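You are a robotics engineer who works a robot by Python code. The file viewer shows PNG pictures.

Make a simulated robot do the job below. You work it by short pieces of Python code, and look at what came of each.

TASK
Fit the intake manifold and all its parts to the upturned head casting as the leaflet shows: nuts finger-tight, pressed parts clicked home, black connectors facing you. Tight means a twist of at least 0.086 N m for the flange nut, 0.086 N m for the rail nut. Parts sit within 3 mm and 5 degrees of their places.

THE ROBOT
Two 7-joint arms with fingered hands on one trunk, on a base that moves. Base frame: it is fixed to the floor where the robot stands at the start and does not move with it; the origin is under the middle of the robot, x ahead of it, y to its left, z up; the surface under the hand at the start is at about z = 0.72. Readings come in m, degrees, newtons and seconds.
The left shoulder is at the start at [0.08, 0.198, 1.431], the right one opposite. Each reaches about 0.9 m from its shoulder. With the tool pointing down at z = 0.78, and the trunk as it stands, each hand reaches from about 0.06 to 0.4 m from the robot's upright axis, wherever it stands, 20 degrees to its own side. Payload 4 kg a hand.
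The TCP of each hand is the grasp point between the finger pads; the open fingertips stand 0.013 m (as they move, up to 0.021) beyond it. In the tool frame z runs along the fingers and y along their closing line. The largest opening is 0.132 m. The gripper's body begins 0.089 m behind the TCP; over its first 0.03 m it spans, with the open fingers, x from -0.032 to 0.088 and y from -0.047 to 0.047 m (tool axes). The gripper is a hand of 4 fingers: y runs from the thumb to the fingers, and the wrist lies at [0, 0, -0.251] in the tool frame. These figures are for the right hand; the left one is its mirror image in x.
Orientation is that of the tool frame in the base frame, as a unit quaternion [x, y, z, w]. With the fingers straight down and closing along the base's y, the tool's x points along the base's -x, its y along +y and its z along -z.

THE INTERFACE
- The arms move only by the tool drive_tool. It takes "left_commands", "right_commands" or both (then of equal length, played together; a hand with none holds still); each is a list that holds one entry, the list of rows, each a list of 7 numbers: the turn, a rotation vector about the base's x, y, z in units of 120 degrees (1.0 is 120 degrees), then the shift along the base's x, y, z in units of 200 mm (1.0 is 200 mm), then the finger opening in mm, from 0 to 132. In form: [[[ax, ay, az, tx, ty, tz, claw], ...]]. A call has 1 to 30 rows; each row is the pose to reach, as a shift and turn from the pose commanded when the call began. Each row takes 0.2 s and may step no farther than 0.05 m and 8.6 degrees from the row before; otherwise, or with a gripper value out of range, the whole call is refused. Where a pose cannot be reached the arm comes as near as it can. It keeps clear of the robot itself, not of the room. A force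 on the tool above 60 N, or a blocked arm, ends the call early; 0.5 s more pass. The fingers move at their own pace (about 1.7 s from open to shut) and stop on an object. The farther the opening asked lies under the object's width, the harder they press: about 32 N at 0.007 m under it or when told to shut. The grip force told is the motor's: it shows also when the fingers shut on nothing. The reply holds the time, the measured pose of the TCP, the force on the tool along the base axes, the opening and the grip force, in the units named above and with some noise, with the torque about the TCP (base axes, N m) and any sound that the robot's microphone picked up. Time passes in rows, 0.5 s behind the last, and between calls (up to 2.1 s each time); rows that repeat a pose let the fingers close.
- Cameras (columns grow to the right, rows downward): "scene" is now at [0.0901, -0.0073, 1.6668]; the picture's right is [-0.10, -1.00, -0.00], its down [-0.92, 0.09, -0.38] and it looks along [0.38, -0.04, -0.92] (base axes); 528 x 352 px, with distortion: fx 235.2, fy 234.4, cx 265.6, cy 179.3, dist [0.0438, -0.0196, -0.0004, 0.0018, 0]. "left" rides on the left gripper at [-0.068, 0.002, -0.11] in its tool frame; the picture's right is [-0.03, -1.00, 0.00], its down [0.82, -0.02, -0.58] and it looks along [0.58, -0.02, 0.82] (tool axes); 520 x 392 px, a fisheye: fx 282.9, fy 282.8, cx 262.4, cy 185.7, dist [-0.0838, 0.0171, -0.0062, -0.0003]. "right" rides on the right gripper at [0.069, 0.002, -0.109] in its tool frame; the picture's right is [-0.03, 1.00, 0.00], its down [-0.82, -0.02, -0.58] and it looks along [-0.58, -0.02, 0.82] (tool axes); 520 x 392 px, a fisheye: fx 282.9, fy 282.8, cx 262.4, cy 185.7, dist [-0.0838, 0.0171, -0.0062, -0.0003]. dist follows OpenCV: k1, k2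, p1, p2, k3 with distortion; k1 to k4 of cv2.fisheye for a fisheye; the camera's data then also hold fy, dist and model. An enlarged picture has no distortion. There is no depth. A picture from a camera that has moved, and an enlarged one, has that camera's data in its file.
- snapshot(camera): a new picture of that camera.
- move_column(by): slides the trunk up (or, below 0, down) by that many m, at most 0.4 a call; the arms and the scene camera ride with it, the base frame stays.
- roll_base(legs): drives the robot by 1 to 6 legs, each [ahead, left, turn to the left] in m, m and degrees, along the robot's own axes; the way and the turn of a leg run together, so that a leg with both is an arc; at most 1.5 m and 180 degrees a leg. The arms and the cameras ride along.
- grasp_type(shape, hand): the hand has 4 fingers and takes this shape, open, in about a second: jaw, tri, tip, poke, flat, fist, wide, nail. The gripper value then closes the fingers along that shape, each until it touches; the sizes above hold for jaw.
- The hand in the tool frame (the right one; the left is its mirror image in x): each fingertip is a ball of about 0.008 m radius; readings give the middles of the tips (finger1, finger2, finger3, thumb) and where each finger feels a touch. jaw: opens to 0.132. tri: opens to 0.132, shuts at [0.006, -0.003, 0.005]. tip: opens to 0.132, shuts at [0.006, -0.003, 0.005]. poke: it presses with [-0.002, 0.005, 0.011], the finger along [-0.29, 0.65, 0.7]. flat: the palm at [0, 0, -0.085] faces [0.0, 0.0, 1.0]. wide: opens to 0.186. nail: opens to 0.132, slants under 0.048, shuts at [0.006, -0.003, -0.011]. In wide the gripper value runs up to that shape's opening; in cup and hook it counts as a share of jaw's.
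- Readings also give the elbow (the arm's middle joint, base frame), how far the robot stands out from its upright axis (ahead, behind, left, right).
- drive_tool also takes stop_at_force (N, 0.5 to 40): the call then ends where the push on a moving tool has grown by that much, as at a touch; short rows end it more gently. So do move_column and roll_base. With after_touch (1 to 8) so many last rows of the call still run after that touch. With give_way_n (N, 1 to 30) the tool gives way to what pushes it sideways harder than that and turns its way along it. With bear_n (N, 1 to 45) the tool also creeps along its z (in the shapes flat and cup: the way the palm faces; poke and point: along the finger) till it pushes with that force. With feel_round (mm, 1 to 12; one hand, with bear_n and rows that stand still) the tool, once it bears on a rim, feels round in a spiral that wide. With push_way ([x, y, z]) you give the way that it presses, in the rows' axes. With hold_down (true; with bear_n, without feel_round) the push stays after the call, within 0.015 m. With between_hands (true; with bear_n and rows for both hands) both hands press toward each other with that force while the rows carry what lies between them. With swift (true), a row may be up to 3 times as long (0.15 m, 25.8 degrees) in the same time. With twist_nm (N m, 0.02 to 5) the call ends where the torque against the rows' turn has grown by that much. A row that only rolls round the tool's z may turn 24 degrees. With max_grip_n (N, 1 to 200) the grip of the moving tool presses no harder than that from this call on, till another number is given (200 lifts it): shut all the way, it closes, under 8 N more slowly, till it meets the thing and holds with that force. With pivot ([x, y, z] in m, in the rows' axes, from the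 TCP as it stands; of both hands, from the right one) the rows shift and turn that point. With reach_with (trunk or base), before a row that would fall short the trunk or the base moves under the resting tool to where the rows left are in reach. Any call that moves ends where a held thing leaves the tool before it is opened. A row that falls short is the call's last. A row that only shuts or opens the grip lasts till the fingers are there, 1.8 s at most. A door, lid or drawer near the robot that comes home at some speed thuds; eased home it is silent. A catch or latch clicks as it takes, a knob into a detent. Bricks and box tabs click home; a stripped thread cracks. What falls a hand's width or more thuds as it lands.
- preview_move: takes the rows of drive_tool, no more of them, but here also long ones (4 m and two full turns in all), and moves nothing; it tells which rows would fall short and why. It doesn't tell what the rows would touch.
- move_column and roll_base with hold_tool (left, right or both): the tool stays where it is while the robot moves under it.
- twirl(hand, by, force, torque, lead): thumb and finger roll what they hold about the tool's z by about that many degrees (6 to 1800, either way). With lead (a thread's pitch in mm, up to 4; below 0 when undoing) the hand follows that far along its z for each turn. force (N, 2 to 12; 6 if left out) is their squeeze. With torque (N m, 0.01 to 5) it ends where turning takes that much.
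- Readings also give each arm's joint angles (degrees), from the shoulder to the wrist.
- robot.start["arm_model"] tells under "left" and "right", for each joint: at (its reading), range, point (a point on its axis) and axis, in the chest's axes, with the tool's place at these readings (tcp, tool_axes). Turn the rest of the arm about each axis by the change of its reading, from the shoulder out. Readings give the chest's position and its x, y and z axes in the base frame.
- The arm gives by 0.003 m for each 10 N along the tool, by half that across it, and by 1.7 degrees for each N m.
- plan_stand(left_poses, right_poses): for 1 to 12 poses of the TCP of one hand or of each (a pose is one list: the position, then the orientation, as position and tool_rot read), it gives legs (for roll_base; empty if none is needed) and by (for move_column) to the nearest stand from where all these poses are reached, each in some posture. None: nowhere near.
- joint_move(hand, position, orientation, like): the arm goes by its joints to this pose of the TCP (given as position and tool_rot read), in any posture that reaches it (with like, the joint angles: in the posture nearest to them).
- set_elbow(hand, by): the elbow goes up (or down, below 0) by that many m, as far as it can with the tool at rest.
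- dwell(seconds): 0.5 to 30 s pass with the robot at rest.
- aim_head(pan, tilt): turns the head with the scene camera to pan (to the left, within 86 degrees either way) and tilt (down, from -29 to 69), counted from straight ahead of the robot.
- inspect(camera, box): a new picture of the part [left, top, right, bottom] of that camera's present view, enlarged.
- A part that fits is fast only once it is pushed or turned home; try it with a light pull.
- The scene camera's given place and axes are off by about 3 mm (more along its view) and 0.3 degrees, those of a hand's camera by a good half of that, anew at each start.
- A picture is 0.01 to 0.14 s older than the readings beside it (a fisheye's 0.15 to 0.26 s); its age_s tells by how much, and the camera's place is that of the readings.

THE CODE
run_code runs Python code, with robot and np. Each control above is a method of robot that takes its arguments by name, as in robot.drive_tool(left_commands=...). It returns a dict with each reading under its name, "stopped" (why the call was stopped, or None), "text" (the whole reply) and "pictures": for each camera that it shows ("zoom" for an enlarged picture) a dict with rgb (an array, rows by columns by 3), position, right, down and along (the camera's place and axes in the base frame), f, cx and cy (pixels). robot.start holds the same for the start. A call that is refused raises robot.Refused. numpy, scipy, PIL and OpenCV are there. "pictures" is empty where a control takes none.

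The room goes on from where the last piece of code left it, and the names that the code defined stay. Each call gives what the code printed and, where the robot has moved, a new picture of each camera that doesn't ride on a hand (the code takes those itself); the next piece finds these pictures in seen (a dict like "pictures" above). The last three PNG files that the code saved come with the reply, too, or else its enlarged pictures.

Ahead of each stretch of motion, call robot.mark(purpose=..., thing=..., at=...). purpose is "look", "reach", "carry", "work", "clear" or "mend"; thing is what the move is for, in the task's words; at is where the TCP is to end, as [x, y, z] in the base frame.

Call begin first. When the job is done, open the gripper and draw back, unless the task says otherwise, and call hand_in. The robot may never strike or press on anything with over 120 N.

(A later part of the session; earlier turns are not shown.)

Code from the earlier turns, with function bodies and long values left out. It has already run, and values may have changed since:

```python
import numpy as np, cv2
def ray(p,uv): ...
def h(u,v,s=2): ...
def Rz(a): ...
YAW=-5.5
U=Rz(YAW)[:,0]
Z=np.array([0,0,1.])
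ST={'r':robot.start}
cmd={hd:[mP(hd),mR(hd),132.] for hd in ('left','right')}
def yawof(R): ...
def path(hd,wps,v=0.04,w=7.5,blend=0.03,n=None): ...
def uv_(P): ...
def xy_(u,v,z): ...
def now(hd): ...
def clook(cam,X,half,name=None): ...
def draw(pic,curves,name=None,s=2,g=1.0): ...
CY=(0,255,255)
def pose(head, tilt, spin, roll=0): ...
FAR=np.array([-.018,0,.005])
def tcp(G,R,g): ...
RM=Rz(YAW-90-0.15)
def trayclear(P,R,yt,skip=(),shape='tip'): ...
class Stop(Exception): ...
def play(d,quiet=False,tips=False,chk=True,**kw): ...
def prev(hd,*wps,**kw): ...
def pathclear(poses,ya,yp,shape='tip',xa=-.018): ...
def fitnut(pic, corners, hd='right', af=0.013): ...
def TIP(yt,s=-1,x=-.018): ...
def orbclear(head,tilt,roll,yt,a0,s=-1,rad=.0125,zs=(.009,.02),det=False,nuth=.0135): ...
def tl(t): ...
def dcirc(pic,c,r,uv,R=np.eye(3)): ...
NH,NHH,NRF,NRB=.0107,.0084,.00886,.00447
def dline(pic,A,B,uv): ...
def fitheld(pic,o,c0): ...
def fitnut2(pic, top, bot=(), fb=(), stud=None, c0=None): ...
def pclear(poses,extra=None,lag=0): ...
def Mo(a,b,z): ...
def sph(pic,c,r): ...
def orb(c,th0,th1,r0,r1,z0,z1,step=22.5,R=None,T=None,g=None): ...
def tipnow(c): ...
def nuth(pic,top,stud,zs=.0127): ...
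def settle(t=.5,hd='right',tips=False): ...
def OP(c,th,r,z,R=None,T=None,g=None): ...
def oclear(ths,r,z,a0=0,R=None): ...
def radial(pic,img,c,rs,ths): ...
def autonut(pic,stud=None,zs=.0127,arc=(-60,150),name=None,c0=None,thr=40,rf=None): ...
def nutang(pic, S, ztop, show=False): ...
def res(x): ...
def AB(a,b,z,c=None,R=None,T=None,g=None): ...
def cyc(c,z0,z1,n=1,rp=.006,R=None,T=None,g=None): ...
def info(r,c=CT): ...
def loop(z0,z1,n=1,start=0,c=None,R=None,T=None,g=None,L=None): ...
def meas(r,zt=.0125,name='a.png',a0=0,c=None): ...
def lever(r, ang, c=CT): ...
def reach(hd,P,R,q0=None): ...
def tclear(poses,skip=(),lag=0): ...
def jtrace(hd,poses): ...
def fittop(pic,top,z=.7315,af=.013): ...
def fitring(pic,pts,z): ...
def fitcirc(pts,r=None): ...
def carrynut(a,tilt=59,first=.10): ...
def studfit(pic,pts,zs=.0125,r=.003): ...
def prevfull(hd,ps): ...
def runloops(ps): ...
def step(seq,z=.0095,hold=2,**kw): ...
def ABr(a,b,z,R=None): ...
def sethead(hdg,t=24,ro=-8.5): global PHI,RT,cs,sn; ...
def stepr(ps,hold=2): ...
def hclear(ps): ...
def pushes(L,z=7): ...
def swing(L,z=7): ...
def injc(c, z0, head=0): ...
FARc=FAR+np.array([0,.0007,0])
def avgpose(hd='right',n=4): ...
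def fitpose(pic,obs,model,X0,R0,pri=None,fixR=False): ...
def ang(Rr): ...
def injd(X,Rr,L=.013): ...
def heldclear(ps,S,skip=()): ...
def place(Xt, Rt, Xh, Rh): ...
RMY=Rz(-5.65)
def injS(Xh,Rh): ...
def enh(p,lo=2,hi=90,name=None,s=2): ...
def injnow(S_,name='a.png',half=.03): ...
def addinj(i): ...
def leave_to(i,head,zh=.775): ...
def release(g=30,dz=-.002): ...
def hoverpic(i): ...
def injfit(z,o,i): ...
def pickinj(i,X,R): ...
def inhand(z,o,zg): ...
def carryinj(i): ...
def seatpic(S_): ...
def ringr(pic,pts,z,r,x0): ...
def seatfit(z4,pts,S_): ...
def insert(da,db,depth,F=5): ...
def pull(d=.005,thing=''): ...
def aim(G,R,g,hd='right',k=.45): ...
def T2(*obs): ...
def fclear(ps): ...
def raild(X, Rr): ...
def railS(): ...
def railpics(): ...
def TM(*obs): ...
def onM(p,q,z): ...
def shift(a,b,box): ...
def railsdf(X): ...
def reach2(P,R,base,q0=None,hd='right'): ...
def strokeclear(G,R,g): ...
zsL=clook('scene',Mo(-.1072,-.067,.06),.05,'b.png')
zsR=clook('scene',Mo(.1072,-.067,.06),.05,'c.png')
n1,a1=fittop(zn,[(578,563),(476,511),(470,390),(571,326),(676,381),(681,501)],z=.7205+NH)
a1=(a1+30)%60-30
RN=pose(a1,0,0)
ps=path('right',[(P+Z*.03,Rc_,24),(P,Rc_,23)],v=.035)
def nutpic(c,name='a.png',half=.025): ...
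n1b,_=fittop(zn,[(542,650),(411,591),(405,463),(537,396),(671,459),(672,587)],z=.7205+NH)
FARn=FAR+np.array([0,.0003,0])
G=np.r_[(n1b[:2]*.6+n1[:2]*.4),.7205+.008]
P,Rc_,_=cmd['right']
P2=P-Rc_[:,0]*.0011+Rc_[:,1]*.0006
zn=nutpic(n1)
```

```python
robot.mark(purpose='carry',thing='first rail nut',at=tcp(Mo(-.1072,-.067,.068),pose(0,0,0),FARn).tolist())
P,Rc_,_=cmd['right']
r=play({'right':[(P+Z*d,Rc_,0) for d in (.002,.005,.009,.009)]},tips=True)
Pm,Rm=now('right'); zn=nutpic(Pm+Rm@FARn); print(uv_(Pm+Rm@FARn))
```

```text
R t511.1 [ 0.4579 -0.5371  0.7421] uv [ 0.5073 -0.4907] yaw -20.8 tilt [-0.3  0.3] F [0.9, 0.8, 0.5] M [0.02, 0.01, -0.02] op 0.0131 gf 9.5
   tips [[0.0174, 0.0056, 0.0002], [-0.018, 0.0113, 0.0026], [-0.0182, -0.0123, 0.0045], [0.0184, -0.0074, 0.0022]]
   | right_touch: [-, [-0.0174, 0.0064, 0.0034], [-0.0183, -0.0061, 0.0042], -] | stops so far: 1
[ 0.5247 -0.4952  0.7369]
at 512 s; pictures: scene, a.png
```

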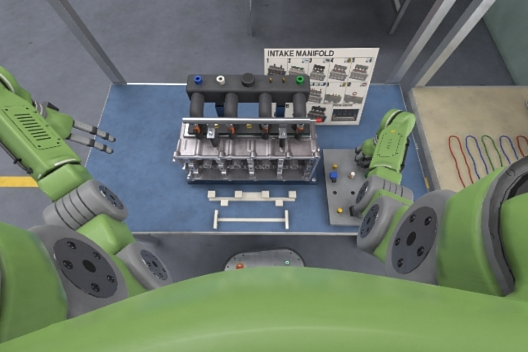

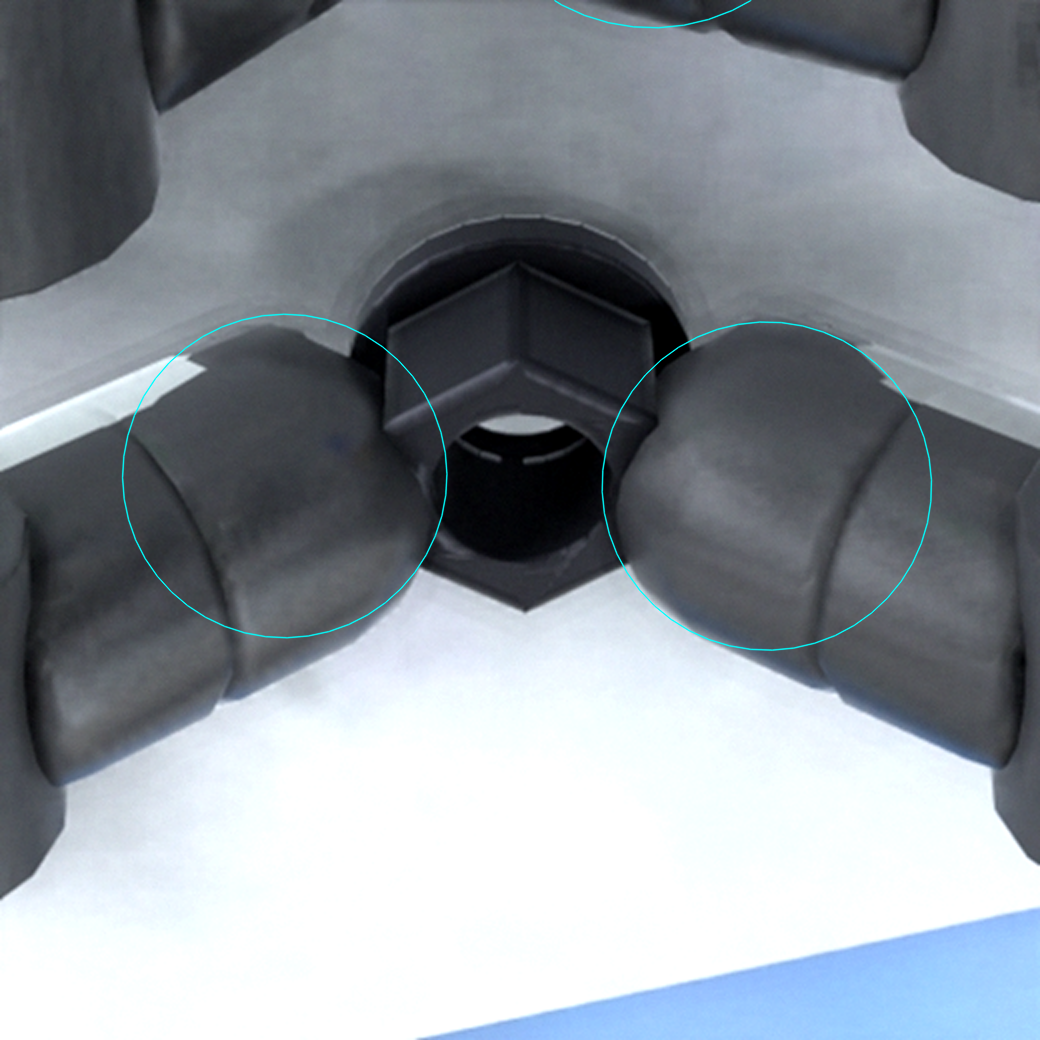

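```python
rc_=.013/np.sqrt(3)
NM={'t%d'%k:(rc_*np.cos(k*np.pi/3),rc_*np.sin(k*np.pi/3),NH) for k in range(6)}; NM.update({'b%d'%k:(rc_*np.cos(k*np.pi/3),rc_*np.sin(k*np.pi/3),NH-NHH) for k in range(6)})
# t0 far corner, t3 near corner, t2 near-left(+v, picture right), t4 picture left
def nutinhand(z,o,hd_,zt=.0028):
    Pm,Rm=now('right'); G=Pm+Rm@FARn
    X,Rr,e=fitpose(z,o,NM,G-Z*.008,Rz(YAW+hd_),pri=lambda X,Rr:[((Rm.T@(X+Rr[:,2]*NH-Pm))[2]-zt)/.0008])
    print(np.round((X-Mo(0,0,0))@RM*1e3,1),'axis',np.round(np.degrees(Rr[:,2]@RM)[:2],1),e.ravel(),'top in tool',Rm.T@(X+Rr[:,2]*NH-Pm)); return Rm.T@(X-Pm),Rm.T@Rr
Xh,Rh=nutinhand(zn,{'t3':(520,362),'t0':(526,611),'t4':(385,429),'t2':(657,425),'b3':(518,263),'b4':(388,328),'b2':(650,322)},a1)
STUD={-1:Mo(-.1078,-.0668,.0645),1:Mo(.1078,-.0668,.0645)}
def carrynut2(sg,hd0):
    P,Rc_,_=cmd['right']; Pt,Rt=place(STUD[sg]+Z*.02,RMY,Xh,Rh); u0,v0,_=uv_(P); u1,v1,_=uv_(Pt)
    wps=[(P+Z*.05,Rc_),(xy_(.48,v0+.07,.93),pose(0,10,hd0*.6)),(xy_(.45,min(-.28,v1-.12),1.04),pose(0,14,hd0*.25))]
    if sg<0: wps+=[(xy_(.445,v1-.07,1.065),pose(0,8,0))]
    wps+=[(Pt+Z*.02-U*.003,Rt),(Pt,Rt)]
    ps=path('right',wps,v=.04,blend=.03); S=np.array([(*(Xh+Rh[:,2]*.005),.009)])
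    print(len(ps),pclear(ps),heldclear(ps,S),min(fclear(ps)),tclear(ps[1:],skip=('bnut1',))); print(np.round(jtrace('right',ps))[::3]); print(prevfull('right',ps)[:200]); return ps,Pt,Rt
ps,Pt,Rt=carrynut2(-1,a1); print(np.degrees(Rt[:2,2]),yawof(Rt))
```

```text
[ 454.8  -14.2 -215. ] axis [0.2 1.5] [-0.  0. -1. -4.  0.  0.  0. -1. -0.  1.  2.  1. -1.  2.] top in tool [-0.0174  0.0002  0.0019]
21 (16.2, (20, 'rail', 12)) (14.1, 20, 'rail') 65.3 (34.0, 0, 'nip')
[[ 32.  20.   8.  57. 148. 103.  46.   0.]
 [ 30.   2.  24.  81. 137. 128.  33.   0.]
 [ 23. -13.  42.  94. 125. 146.  24.   0.]
 [  8. -27.  63.  95. 110. 160.  22.   0.]
 [-12. -30.  76.  83. 103. 163.  34.   0.]
 [-28. -19.  80.  64. 101. 163.  48.   0.]
 [-38.   7.  68.  46. 104. 163.  59.   0.]]
every row is in reach
right fingertips at the last pose, as now bent (base frame): [[0.442, 0.032, 1.039], [0.478, 0.036, 1.038], [0.476, 0.012, 1.036], [0.44, 0.019, 1.038]]
[1.1374 0.2851] -5.3743567318260075
at 515 s; pictures: scene
```

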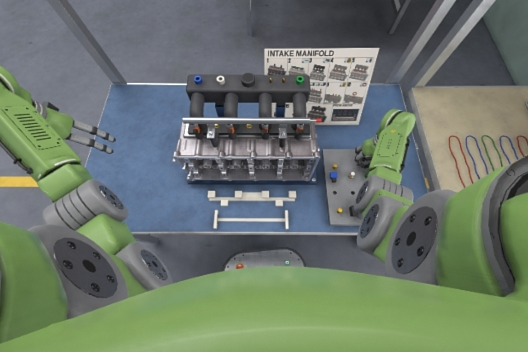

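```python
def carrynut2(sg,hd0):
    P,Rc_,_=cmd['right']; Pt,Rt=place(STUD[sg]+Z*.02,RMY,Xh,Rh); u0,v0,_=uv_(P); u1,v1,_=uv_(Pt)
    wps=[(P+Z*.05,Rc_),(xy_(.48,v0+.07,.93),pose(0,14,hd0*.6)),(xy_(.455,min(-.28,v1-.12),1.04),pose(0,22,hd0*.25))]
    if sg<0: wps+=[(xy_(.445,v1-.09,1.06),pose(0,16,0))]
    wps+=[(Pt+Z*.015-U*.003,pose(0,4,0)),(Pt,Rt)]
    ps=path('right',wps,v=.04,blend=.03); S=np.array([(*(Xh+Rh[:,2]*.005),.009)])
    c=(pclear(ps),heldclear(ps,S),min(fclear(ps))); print(len(ps),c); assert c[0][0]>6 and c[1][0]>6
    return ps,Pt,Rt
ps,Pt,Rt=carrynut2(-1,a1)
r=play({'right':ps+[ps[-1]]*2},tips=True)
zn=clook('right',STUD[-1]+Z*.012,.022); enh(zn,0.5,85,'a.png'); zsL=clook('scene',STUD[-1]+Z*.005,.05,'b.png')
print(r['right_joint angles'],(cmd['right'][0]-now('right')[0])@RM*1e3)
```

```text
21 ((16.2, (20, 'rail', 12)), (14.1, 20, 'rail'), np.float64(63.8))
R t522.2 [0.4595 0.0258 1.0416] uv [0.4549 0.0698] yaw -5.4 tilt [1.4 0.1] F [-0.3, -0.2, 0.8] M [0.03, 0.01, -0.01] op 0.0131 gf 10.1
   tips [[0.0174, 0.0056, 0.0002], [-0.018, 0.0113, 0.0026], [-0.0182, -0.0123, 0.0045], [0.0184, -0.0074, 0.0022]]
   | right_mean force: [-0.27, 0.25, -0.15] | right_touch: [-, [-0.0175, 0.0078, 0.0039], [-0.0179, -0.0057, 0.0047], -] | stops so far: 1
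[-39.2, 17.0, 49.8, 52.7, 103.8, 165.0, 58.8] [ 2.4972  0.2408 -0.578 ]
at 524 s; pictures: scene, a.png, b.png
```

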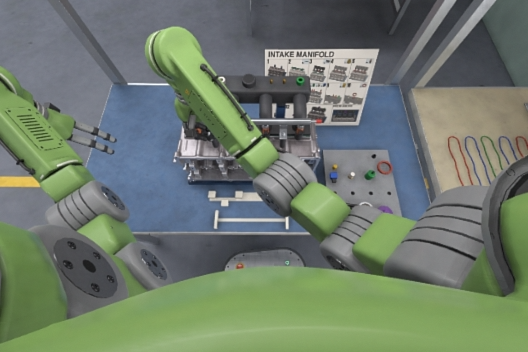

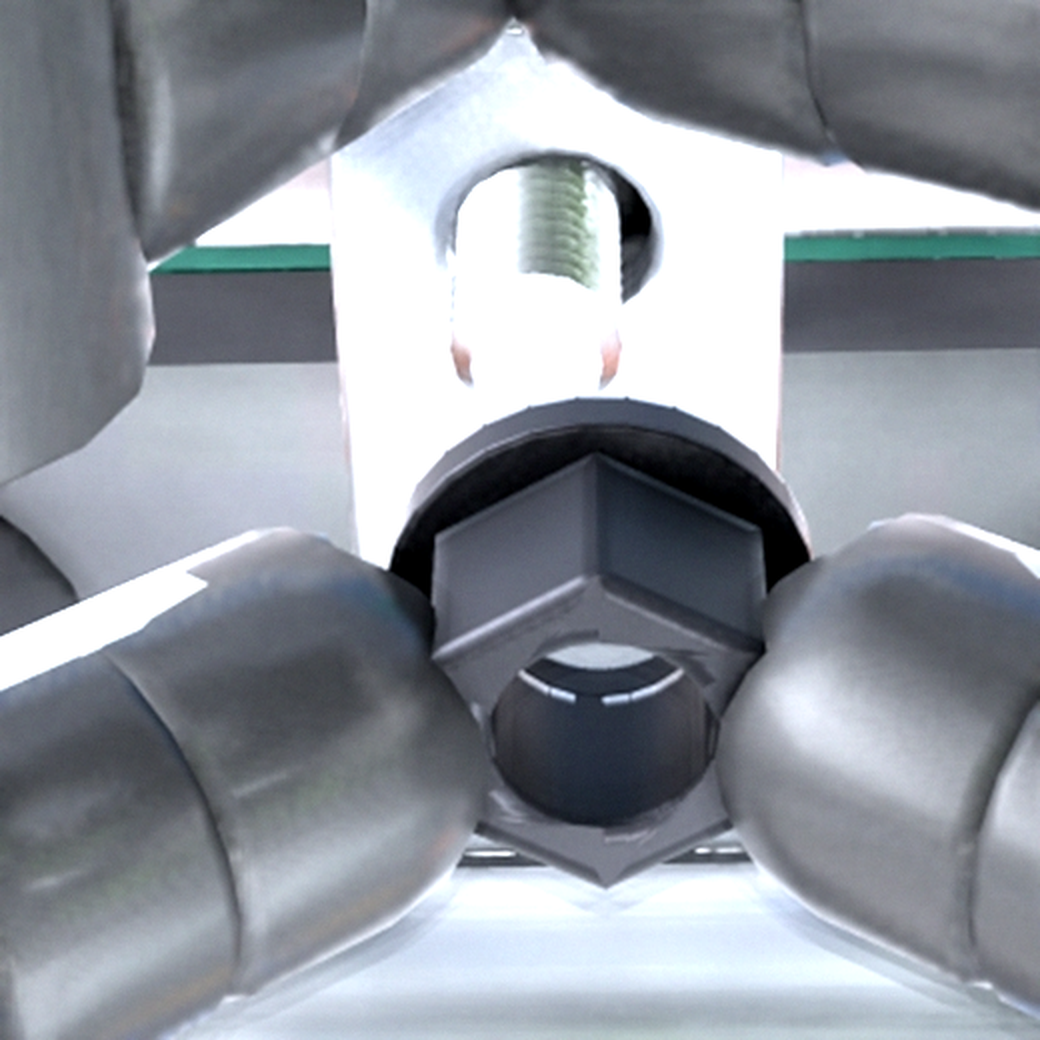

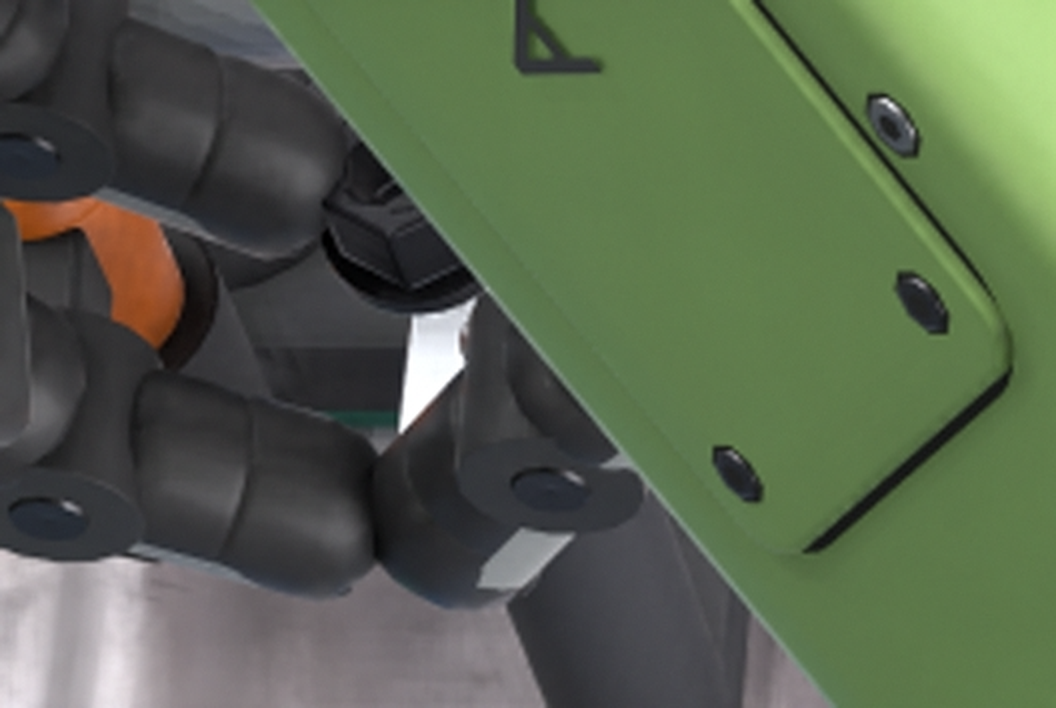

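```python
Xh,Rh=nutinhand(zn,{'t3':(595,576),'t0':(606,886),'t4':(432,659),'t2':(765,650),'b3':(594,453),'b4':(437,535),'b2':(759,528)},0,zt=.002)
c,r_,e=fitring(zn,[(453,340),(520,273),(560,275),(595,291),(620,340)],Mo(0,0,.0630)[2]); print('stud',(xy_(*c)-Mo(0,0,0))@RM*1e3,r_)
Sf=xy_(*c)
c,r_,e=fitring(zn,[(450,232),(480,178),(550,152),(620,175),(652,230),(625,303)],Mo(0,0,.0530)[2]); print('hole',(xy_(*c)-Mo(0,0,0))@RM*1e3,r_)
Pm,Rm=now('right'); N=Pm+Rm@Xh; d=(Sf-N)@RM; print(d*1e3,(cmd['right'][0]-Pm)@RM*1e3)
P,Rc_,_=cmd['right']; P2=P+RM@np.array([d[0]-.0012,d[1],d[2]+.0015+.003])
r=play({'right':[((P+P2)/2,Rc_,0)]+[(P2,Rc_,0)]*3},tips=True)
zn=clook('right',STUD[-1]+Z*.002,.02); enh(zn,0.5,97,'a.png')
Pm,Rm=now('right'); print((Pm+Rm@Xh-Sf)@RM*1e3)
```

```text
[-110.5  -66.8   85. ] axis [ 0.4 -0.9] [ 0. -1.  0. -3. -3.  0.  3.  1.  1.  1. -1.  2.  0.  1.] top in tool [-0.0175  0.0003  0.0021]
stud [-107.746   -64.4793   63.    ] 0.0038959015418348945
hole [-108.4141  -64.0689   53.    ] 0.004985898381723753
[  2.7896   2.2795 -21.9538] [ 2.4972  0.2408 -0.578 ]
R t528.2 [0.4608 0.0217 1.0231] uv [0.4566 0.0657] yaw -5.3 tilt [1.4 0.2] F [0.0, 0.8, 0.0] M [0.01, -0.06, 0.02] op 0.0131 gf 10.4
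   tips [[0.0174, 0.0056, 0.0002], [-0.018, 0.0113, 0.0026], [-0.0182, -0.0123, 0.0045], [0.0184, -0.0074, 0.0022]]
   | right_mean force: [-0.12, 0.23, 0.12] | right_touch: [-, [-0.0181, 0.0066, 0.0034], [-0.0179, -0.0059, 0.0038], -] | stops so far: 1
[ 1.2763 -0.7888  3.0342]
at 530 s; pictures: scene, a.png
```

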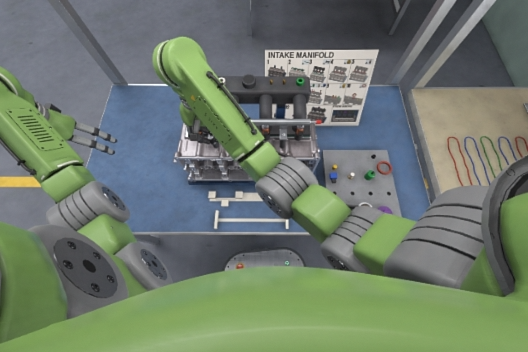

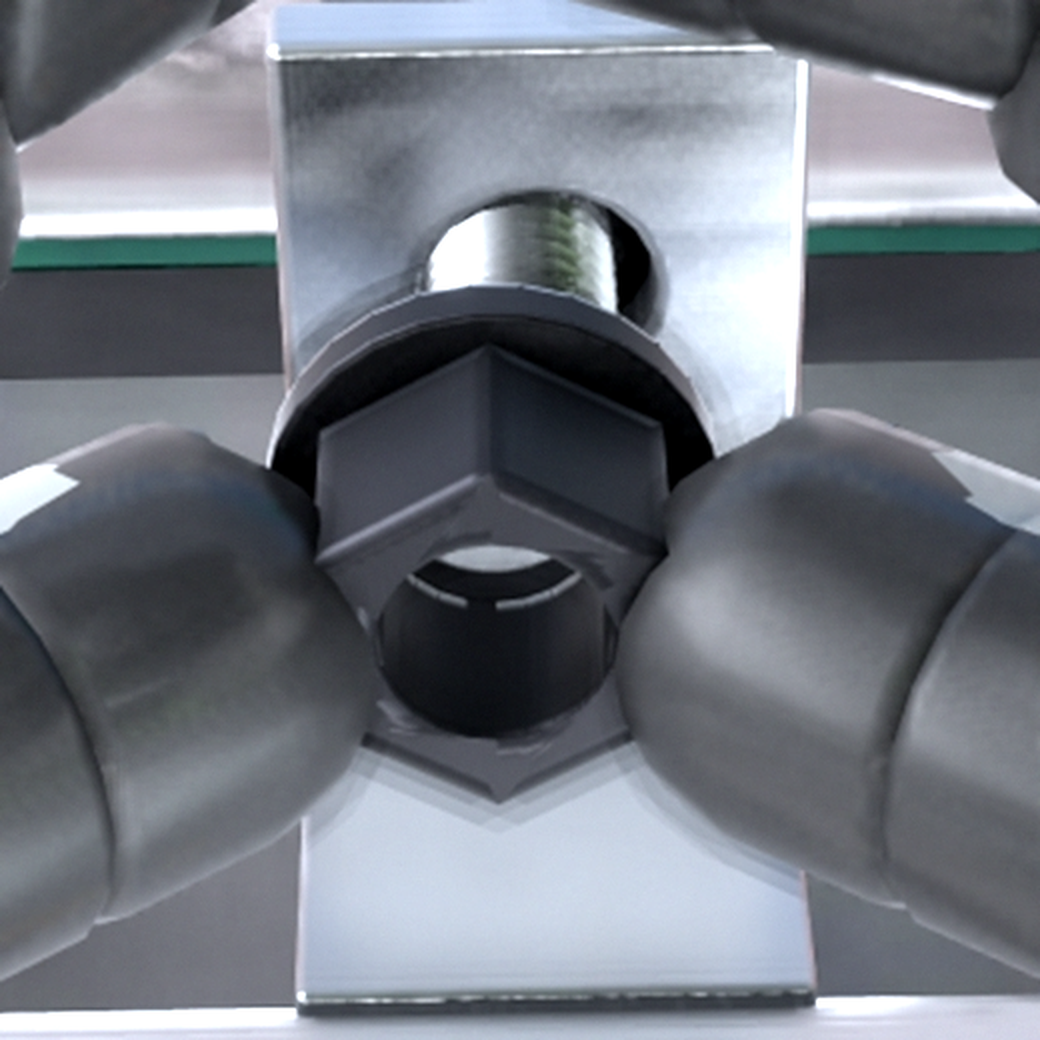

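```python
Xh,Rh=nutinhand(zn,{'t3':(488,476),'t0':(499,802),'t4':(316,564),'t2':(668,551),'b3':(488,346),'b4':(321,431),'b2':(660,423)},0,zt=.002)
Hc,e=ringr(zn,[(428,270),(450,228),(490,200),(545,189),(605,204),(642,240),(652,275),(638,305)],Mo(0,0,.053)[2],.005,Sf); print('hole',(Hc-Mo(0,0,0))@RM*1e3,e)
Sf2=Hc+RM@np.array([.00067,-.0004,0])
Pm,Rm=now('right'); N=Pm+Rm@Xh; d=(Sf2-N)@RM; print(d*1e3,(cmd['right'][0]-Pm)@RM*1e3)
P,Rc_,_=cmd['right']; P2=P+RM@np.array([d[0],d[1],0])
r=play({'right':[(P2-Z*x,Rc_,0) for x in (.0005,.003,.006,.008,.009,.009)]},stop_at_force=3,tips=True)
zn=clook('right',STUD[-1]-Z*.002,.02); enh(zn,0.5,97,'a.png')
Pm,Rm=now('right'); print((Pm+Rm@Xh-Sf2)@RM*1e3)
```

```text
[-106.2  -65.4   66.3] axis [ 0.1 -0.8] [ 1. -2.  1. -5. -3. -1.  2.  3. -1.  0. -1.  3.  1.  1.] top in tool [-0.0174  0.      0.0019]
hole [-108.0968  -65.3392   53.    ] [-0.35 -0.21 -0.09  0.05  0.15  0.09 -0.07 -0.63]
[ -1.2514  -0.3273 -13.2506] [0.048  1.0407 0.9027]
R t533.6 [0.4617 0.0236 1.0133] uv [0.4573 0.0678] yaw -5.4 tilt [1.4 0.1] F [-1.7, -0.2, 1.2] M [0.02, -0.06, -0.02] op 0.0131 gf 10.1
   tips [[0.0174, 0.0056, 0.0002], [-0.0182, 0.0121, 0.0038], [-0.0182, -0.0123, 0.0045], [0.0184, -0.0074, 0.0022]]
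   | right_touch: [-, [-0.0181, 0.007, 0.0045], [-0.0177, -0.006, 0.0038], -] | stops so far: 1
[-0.7353  0.8887  3.8316]
at 535 s; pictures: scene, a.png
```

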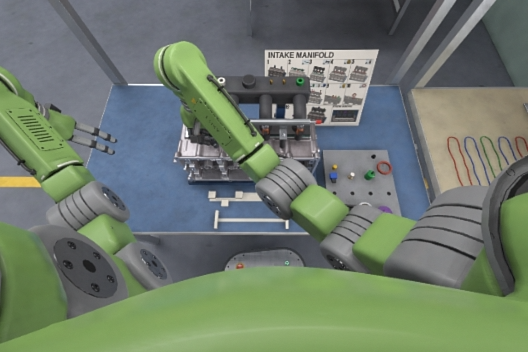

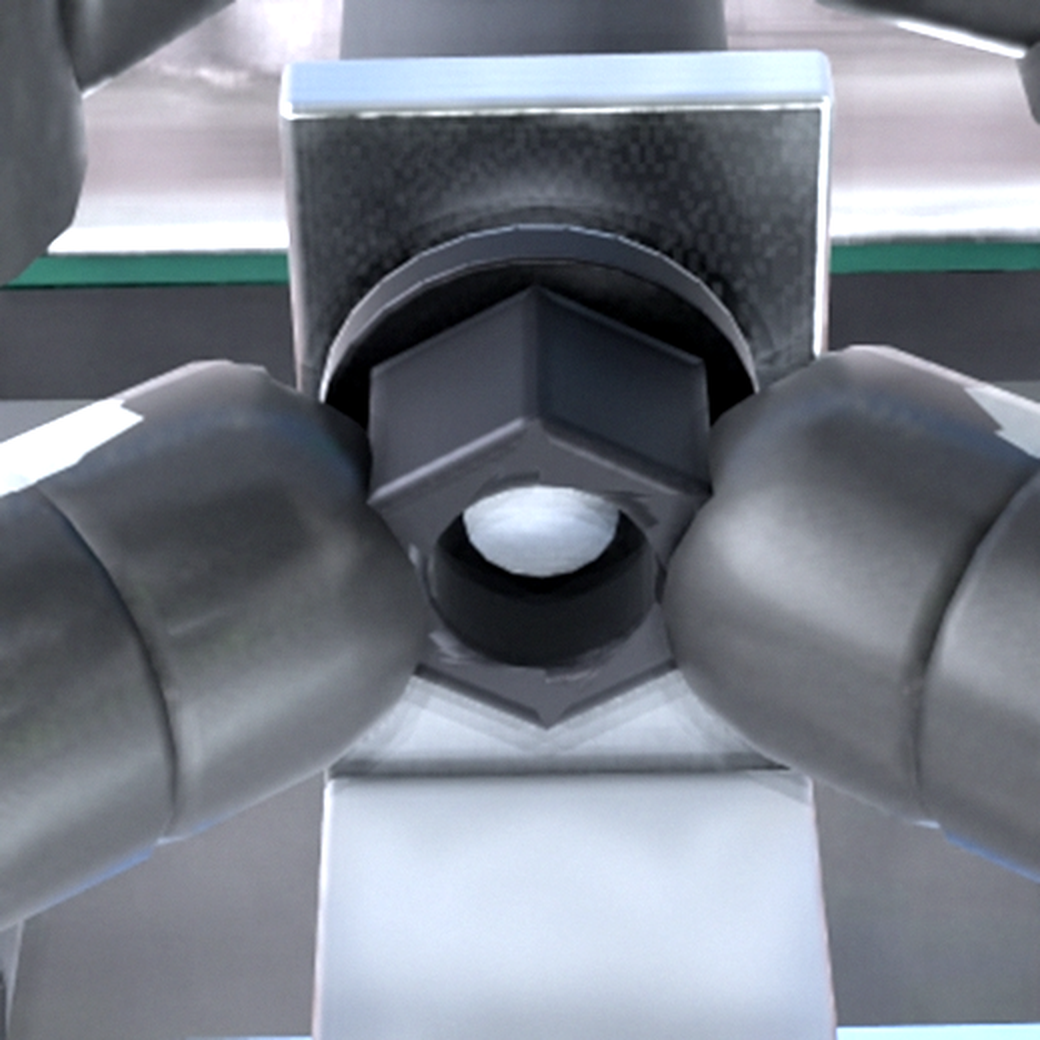

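```python
CS=Mo(-.1078,-.0652,0); TL=30
def SP(hh,z,g,t=None,c=None):
    R=pose(hh,TL if t is None else t,0); return (tcp((CS if c is None else c)+Z*z,R,FARn),R,g)
robot.mark(purpose='work',thing='first rail nut',at=SP(0,.0635,0)[0].tolist())
P,Rc_,_=cmd['right']
ps=[(P,Rc_,19)]+[SP(30*s*s,.0672-.001*s,19,t=1+29*s) for s in (.2,.4,.58,.74,.88,1)]+[SP(30,.066,19)]*2
print(pclear(ps),prevfull('right',ps+[SP(hh,.066,0) for hh in np.linspace(30,-30,9)])[:150])
r=play({'right':ps},tips=True)
def npic(name='a.png',half=.02,z=.062):
    zz=clook('right',CS+Z*z,half); enh(zz,0.5,97,name); return zz
zn=npic(); Pm,Rm=now('right'); print((Pm+Rm@FARn-CS)@RM*1e3,r['right_joint angles'])
```

```text
(1.0, (6, 'rail', 12)) every row is in reach
right fingertips at the last pose, as now bent (base frame): [[0.454, 0.047, 0.995], [0.485, 0.034, 1.01], [0.471, 0.014, 1.01],
R t537.8 [0.4608 0.0147 1.0047] uv [0.4572 0.0588] yaw 24.3 tilt [26.  11.9] F [0.3, 0.0, -0.2] M [0.02, 0.0, 0.0] op 0.0185 gf 0.2
   tips [[0.0181, 0.0169, 0.005], [-0.0183, 0.0178, 0.0057], [-0.0181, -0.0181, 0.0056], [0.0187, -0.0164, 0.0058]]
   | stops so far: 1
[-0.5767 -1.5894 65.1053] [-41.9, -5.4, 38.3, 90.9, 132.7, 116.3, 65.8]
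at 538 s; pictures: scene, a.png
```

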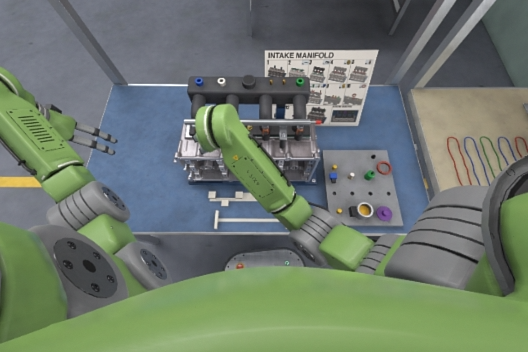

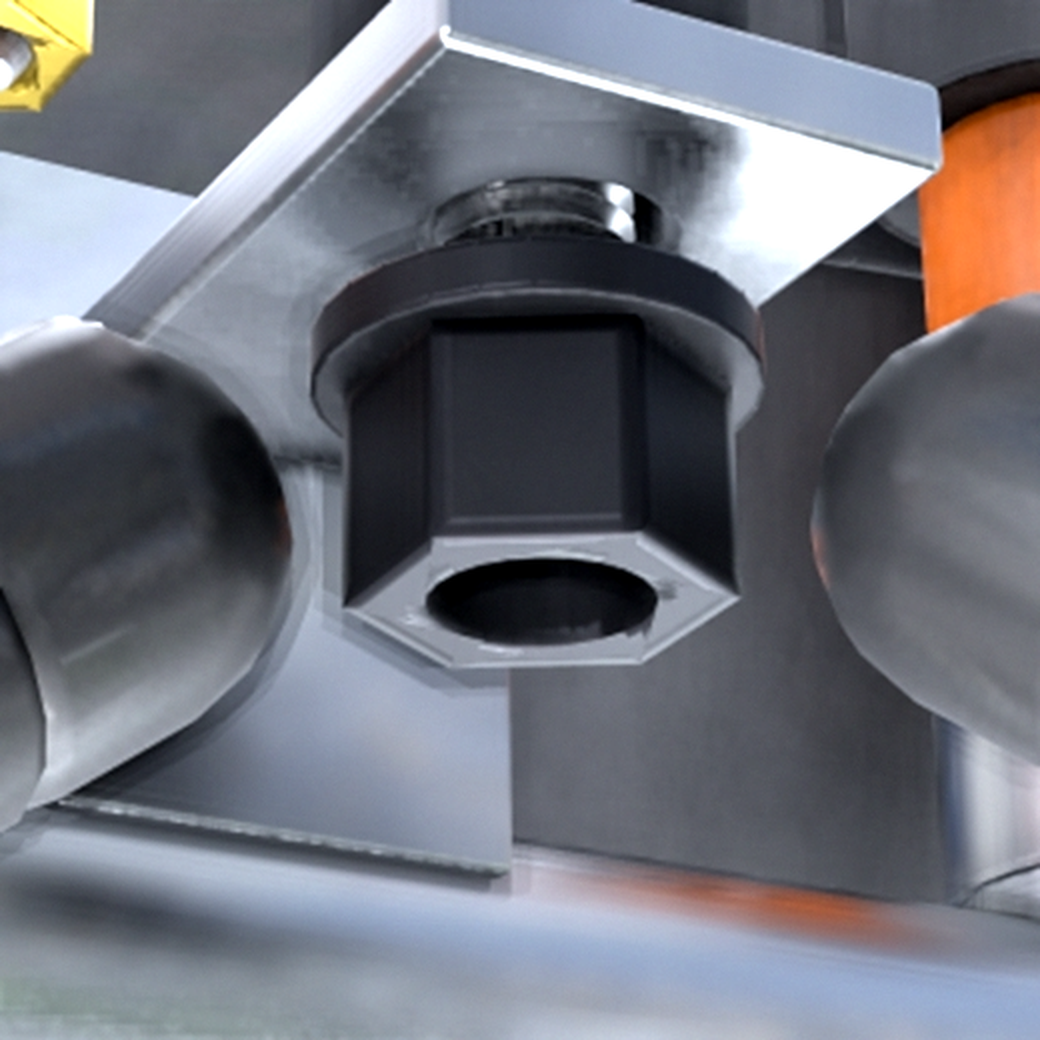

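```python
def zline(pic,q,ab):
    o,d=ray(pic,h(*q)); c=Mo(*ab,0); t=((c-o)[:2]@d[:2])/(d[:2]@d[:2]); X=o+d*t; return np.round((X-c)@RM*1e3,2)
print('top',zline(zn,(541,599),(-.1078,-.0652)),'tab',zline(zn,(443,36),(-.1085+.011,-.0648-.0115)),zline(zn,(936,167),(-.1085-.011,-.0648-.0115)))
zz=.0655
ps=[SP(30,zz,6),SP(29,zz,4)]+[SP(hh,zz,4) for hh in np.linspace(29,-31,9)[1:]]+[SP(-31.2,zz,4)]
r=play({'right':ps},tips=True,max_grip_n=10)
zn=npic(); Pm,Rm=now('right'); print((Pm+Rm@FARn-CS)@RM*1e3,r['right_joint angles'])
```

```text
top [-0.26 -0.15 68.11] tab [-0.59 -0.31 52.03] [-0.25 -0.18 51.86]
R t540.9 [0.462  0.0331 1.0049] uv [0.4567 0.0772] yaw -36.5 tilt [ 22.9 -17.3] F [0.9, 1.2, -0.5] M [0.01, 0.01, 0.04] op 0.009 gf 10.4
   tips [[0.0185, 0.005, 0.0027], [-0.0187, 0.0113, 0.0039], [-0.018, -0.0112, 0.0043], [0.0186, -0.0063, 0.0026]]
   | right_touch: [-, [-0.0174, 0.0074, 0.004], [-0.0189, -0.0063, 0.0033], -] | stops so far: 1
[-0.7076 -1.9782 65.2856] [-53.3, 17.9, 32.5, 63.2, 91.6, 142.7, 111.2]
at 541 s; pictures: scene, a.png
```

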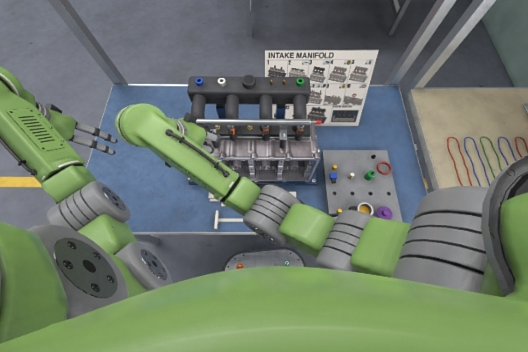

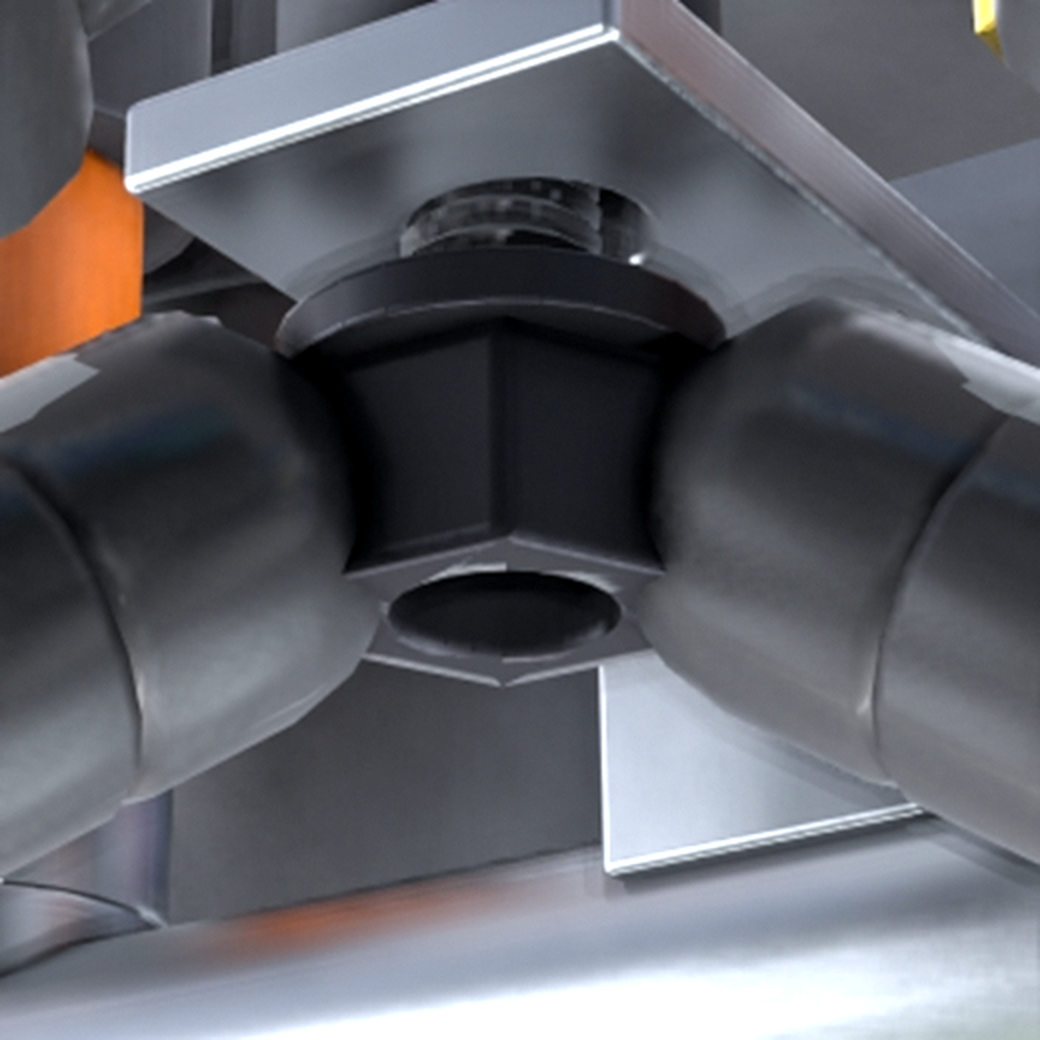

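```python
def gap(zn,top,cr,cl,sg=-1):
    ab=(CS-Mo(0,0,0))@RM; t=zline(zn,top,ab[:2]); c1=zline(zn,cr,(ab[0]-.0007+.011,ab[1]+.0004-.0115)); c2=zline(zn,cl,(ab[0]-.0007-.011,ab[1]+.0004-.0115))
    print(t,c1,c2,'gap %.2f'%(t[2]-(c1[2]+c2[2])/2-10.7))
gap(zn,(505,613),(130,190),(612,35))
HA=31.
def stroke(z0,z1,g=3,n=5,ha=HA,go_=19):
    s=[(1-np.cos(np.pi*k/n))/2*.5+k/n*.5 for k in range(1,n+1)]
    ps=[SP(-ha+.3,z0,go_)]+[SP(-ha+2*ha*x,z0,go_) for x in s]+[SP(ha-.3,z0,g),SP(ha-1,z0,g)]+[SP(ha-1-(2*ha-1)*x,z0+(z1-z0)*x,g) for x in s]
    return ps
CS=CS+RM@np.array([.0003,.0008,0])
ps=stroke(.0655,.0653)+stroke(.0653,.0651); ps+=[ps[-1]]
r=play({'right':ps},tips=True,swift=True)
zn=npic(); Pm,Rm=now('right'); print((Pm+Rm@FARn-CS)@RM*1e3,r['right_joint angles'])
```

```text
[ 1.03 -0.64 69.07] [ 0.89 -0.7  52.78] [ 1.07 -0.61 52.78] gap 5.59
R t546.4 [0.463  0.0314 1.0095] uv [0.4578 0.0756] yaw -37.0 tilt [ 23.7 -17.5] F [-1.9, 0.7, 10.2] M [-0.13, -0.14, -0.03] op 0.0062 gf 9.9
   tips [[0.0181, 0.0025, 0.0013], [-0.0185, 0.0088, 0.0032], [-0.0184, -0.0095, 0.003], [0.0193, -0.0047, 0.0028]]
   | right_touch: [-, [-0.0182, 0.0046, 0.0107], [-0.0156, -0.0069, 0.0075], -] | stops so far: 1
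[ 0.771  -1.869  70.1484] [-53.5, 18.6, 31.1, 64.6, 90.5, 143.0, 111.3]
at 546 s; pictures: scene, a.png
```

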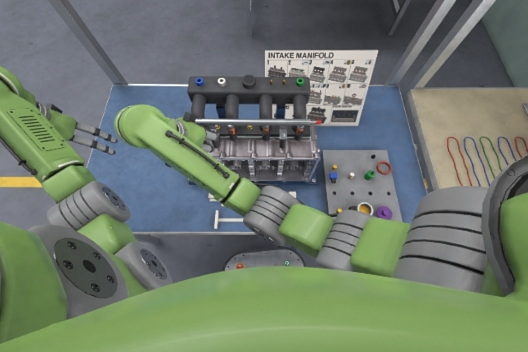

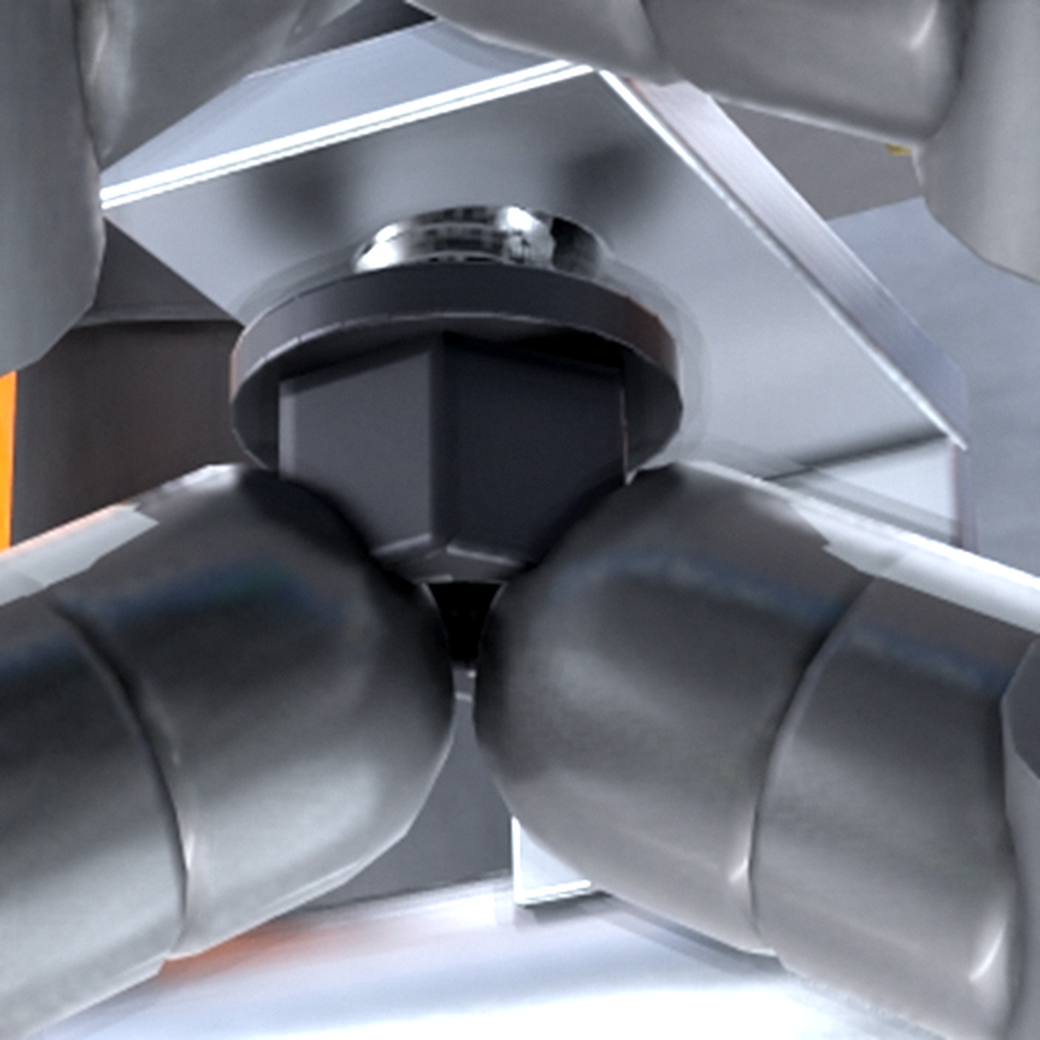

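```python
def back(z0,ha=HA,go_=19,n=8):
    return [SP(-ha+.3,z0,go_)]+[SP(-ha+2*ha*x,z0,go_) for x in np.linspace(0,1,n+1)[1:]]
def fwd(z0,z1,ha=HA,g=3,n=8):
    return [SP(ha-.2,z0,15),SP(ha-.5,z0,g)]+[SP(ha-.5-(2*ha-.5)*x,z0+(z1-z0)*x,g) for x in np.linspace(0,1,n+1)[1:]]
ps=[SP(-HA,.068,8),SP(-HA+.2,.068,19),SP(-HA+.1,.066,19)]+back(.0645)[1:]
r=play({'right':ps},tips=True)
zn=npic(); Pm,Rm=now('right'); print((Pm+Rm@FARn-CS)@RM*1e3,r['right_joint angles'])
r=play({'right':fwd(.0645,.0642)},tips=True)
zn2=npic('b.png'); Pm,Rm=now('right'); print((Pm+Rm@FARn-CS)@RM*1e3,r['right_joint angles'])
```

```text
R t549.1 [0.4628 0.0132 1.0044] uv [0.4594 0.0575] yaw 25.7 tilt [25.9 12.2] F [-0.2, -0.1, -0.5] M [-0.01, -0.01, 0.01] op 0.0188 gf 0.1
   tips [[0.0177, 0.0172, 0.0045], [-0.0183, 0.0187, 0.0055], [-0.0183, -0.0182, 0.0047], [0.0189, -0.0176, 0.0055]]
   | stops so far: 1
[ 0.0302 -0.4432 64.7304] [-41.4, -4.0, 35.5, 92.7, 132.9, 116.8, 63.7]
R t551.6 [0.4634 0.0331 1.0088] uv [0.4581 0.0774] yaw -36.7 tilt [ 23.6 -17.5] F [-2.4, 2.1, 9.4] M [-0.12, -0.15, 0.02] op 0.0067 gf 10.4
   tips [[0.0178, 0.0035, 0.0021], [-0.019, 0.0079, 0.0021], [-0.0175, -0.0092, 0.003], [0.0184, -0.0052, 0.003]]
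   | right_touch: [-, [-0.0185, 0.0069, 0.009], [-0.0166, -0.0071, 0.0096], -] | stops so far: 1
[-1.1437 -1.4947 69.4023] [-53.5, 19.0, 30.4, 64.9, 90.2, 143.5, 110.5]
at 552 s; pictures: scene, a.png, b.png
```

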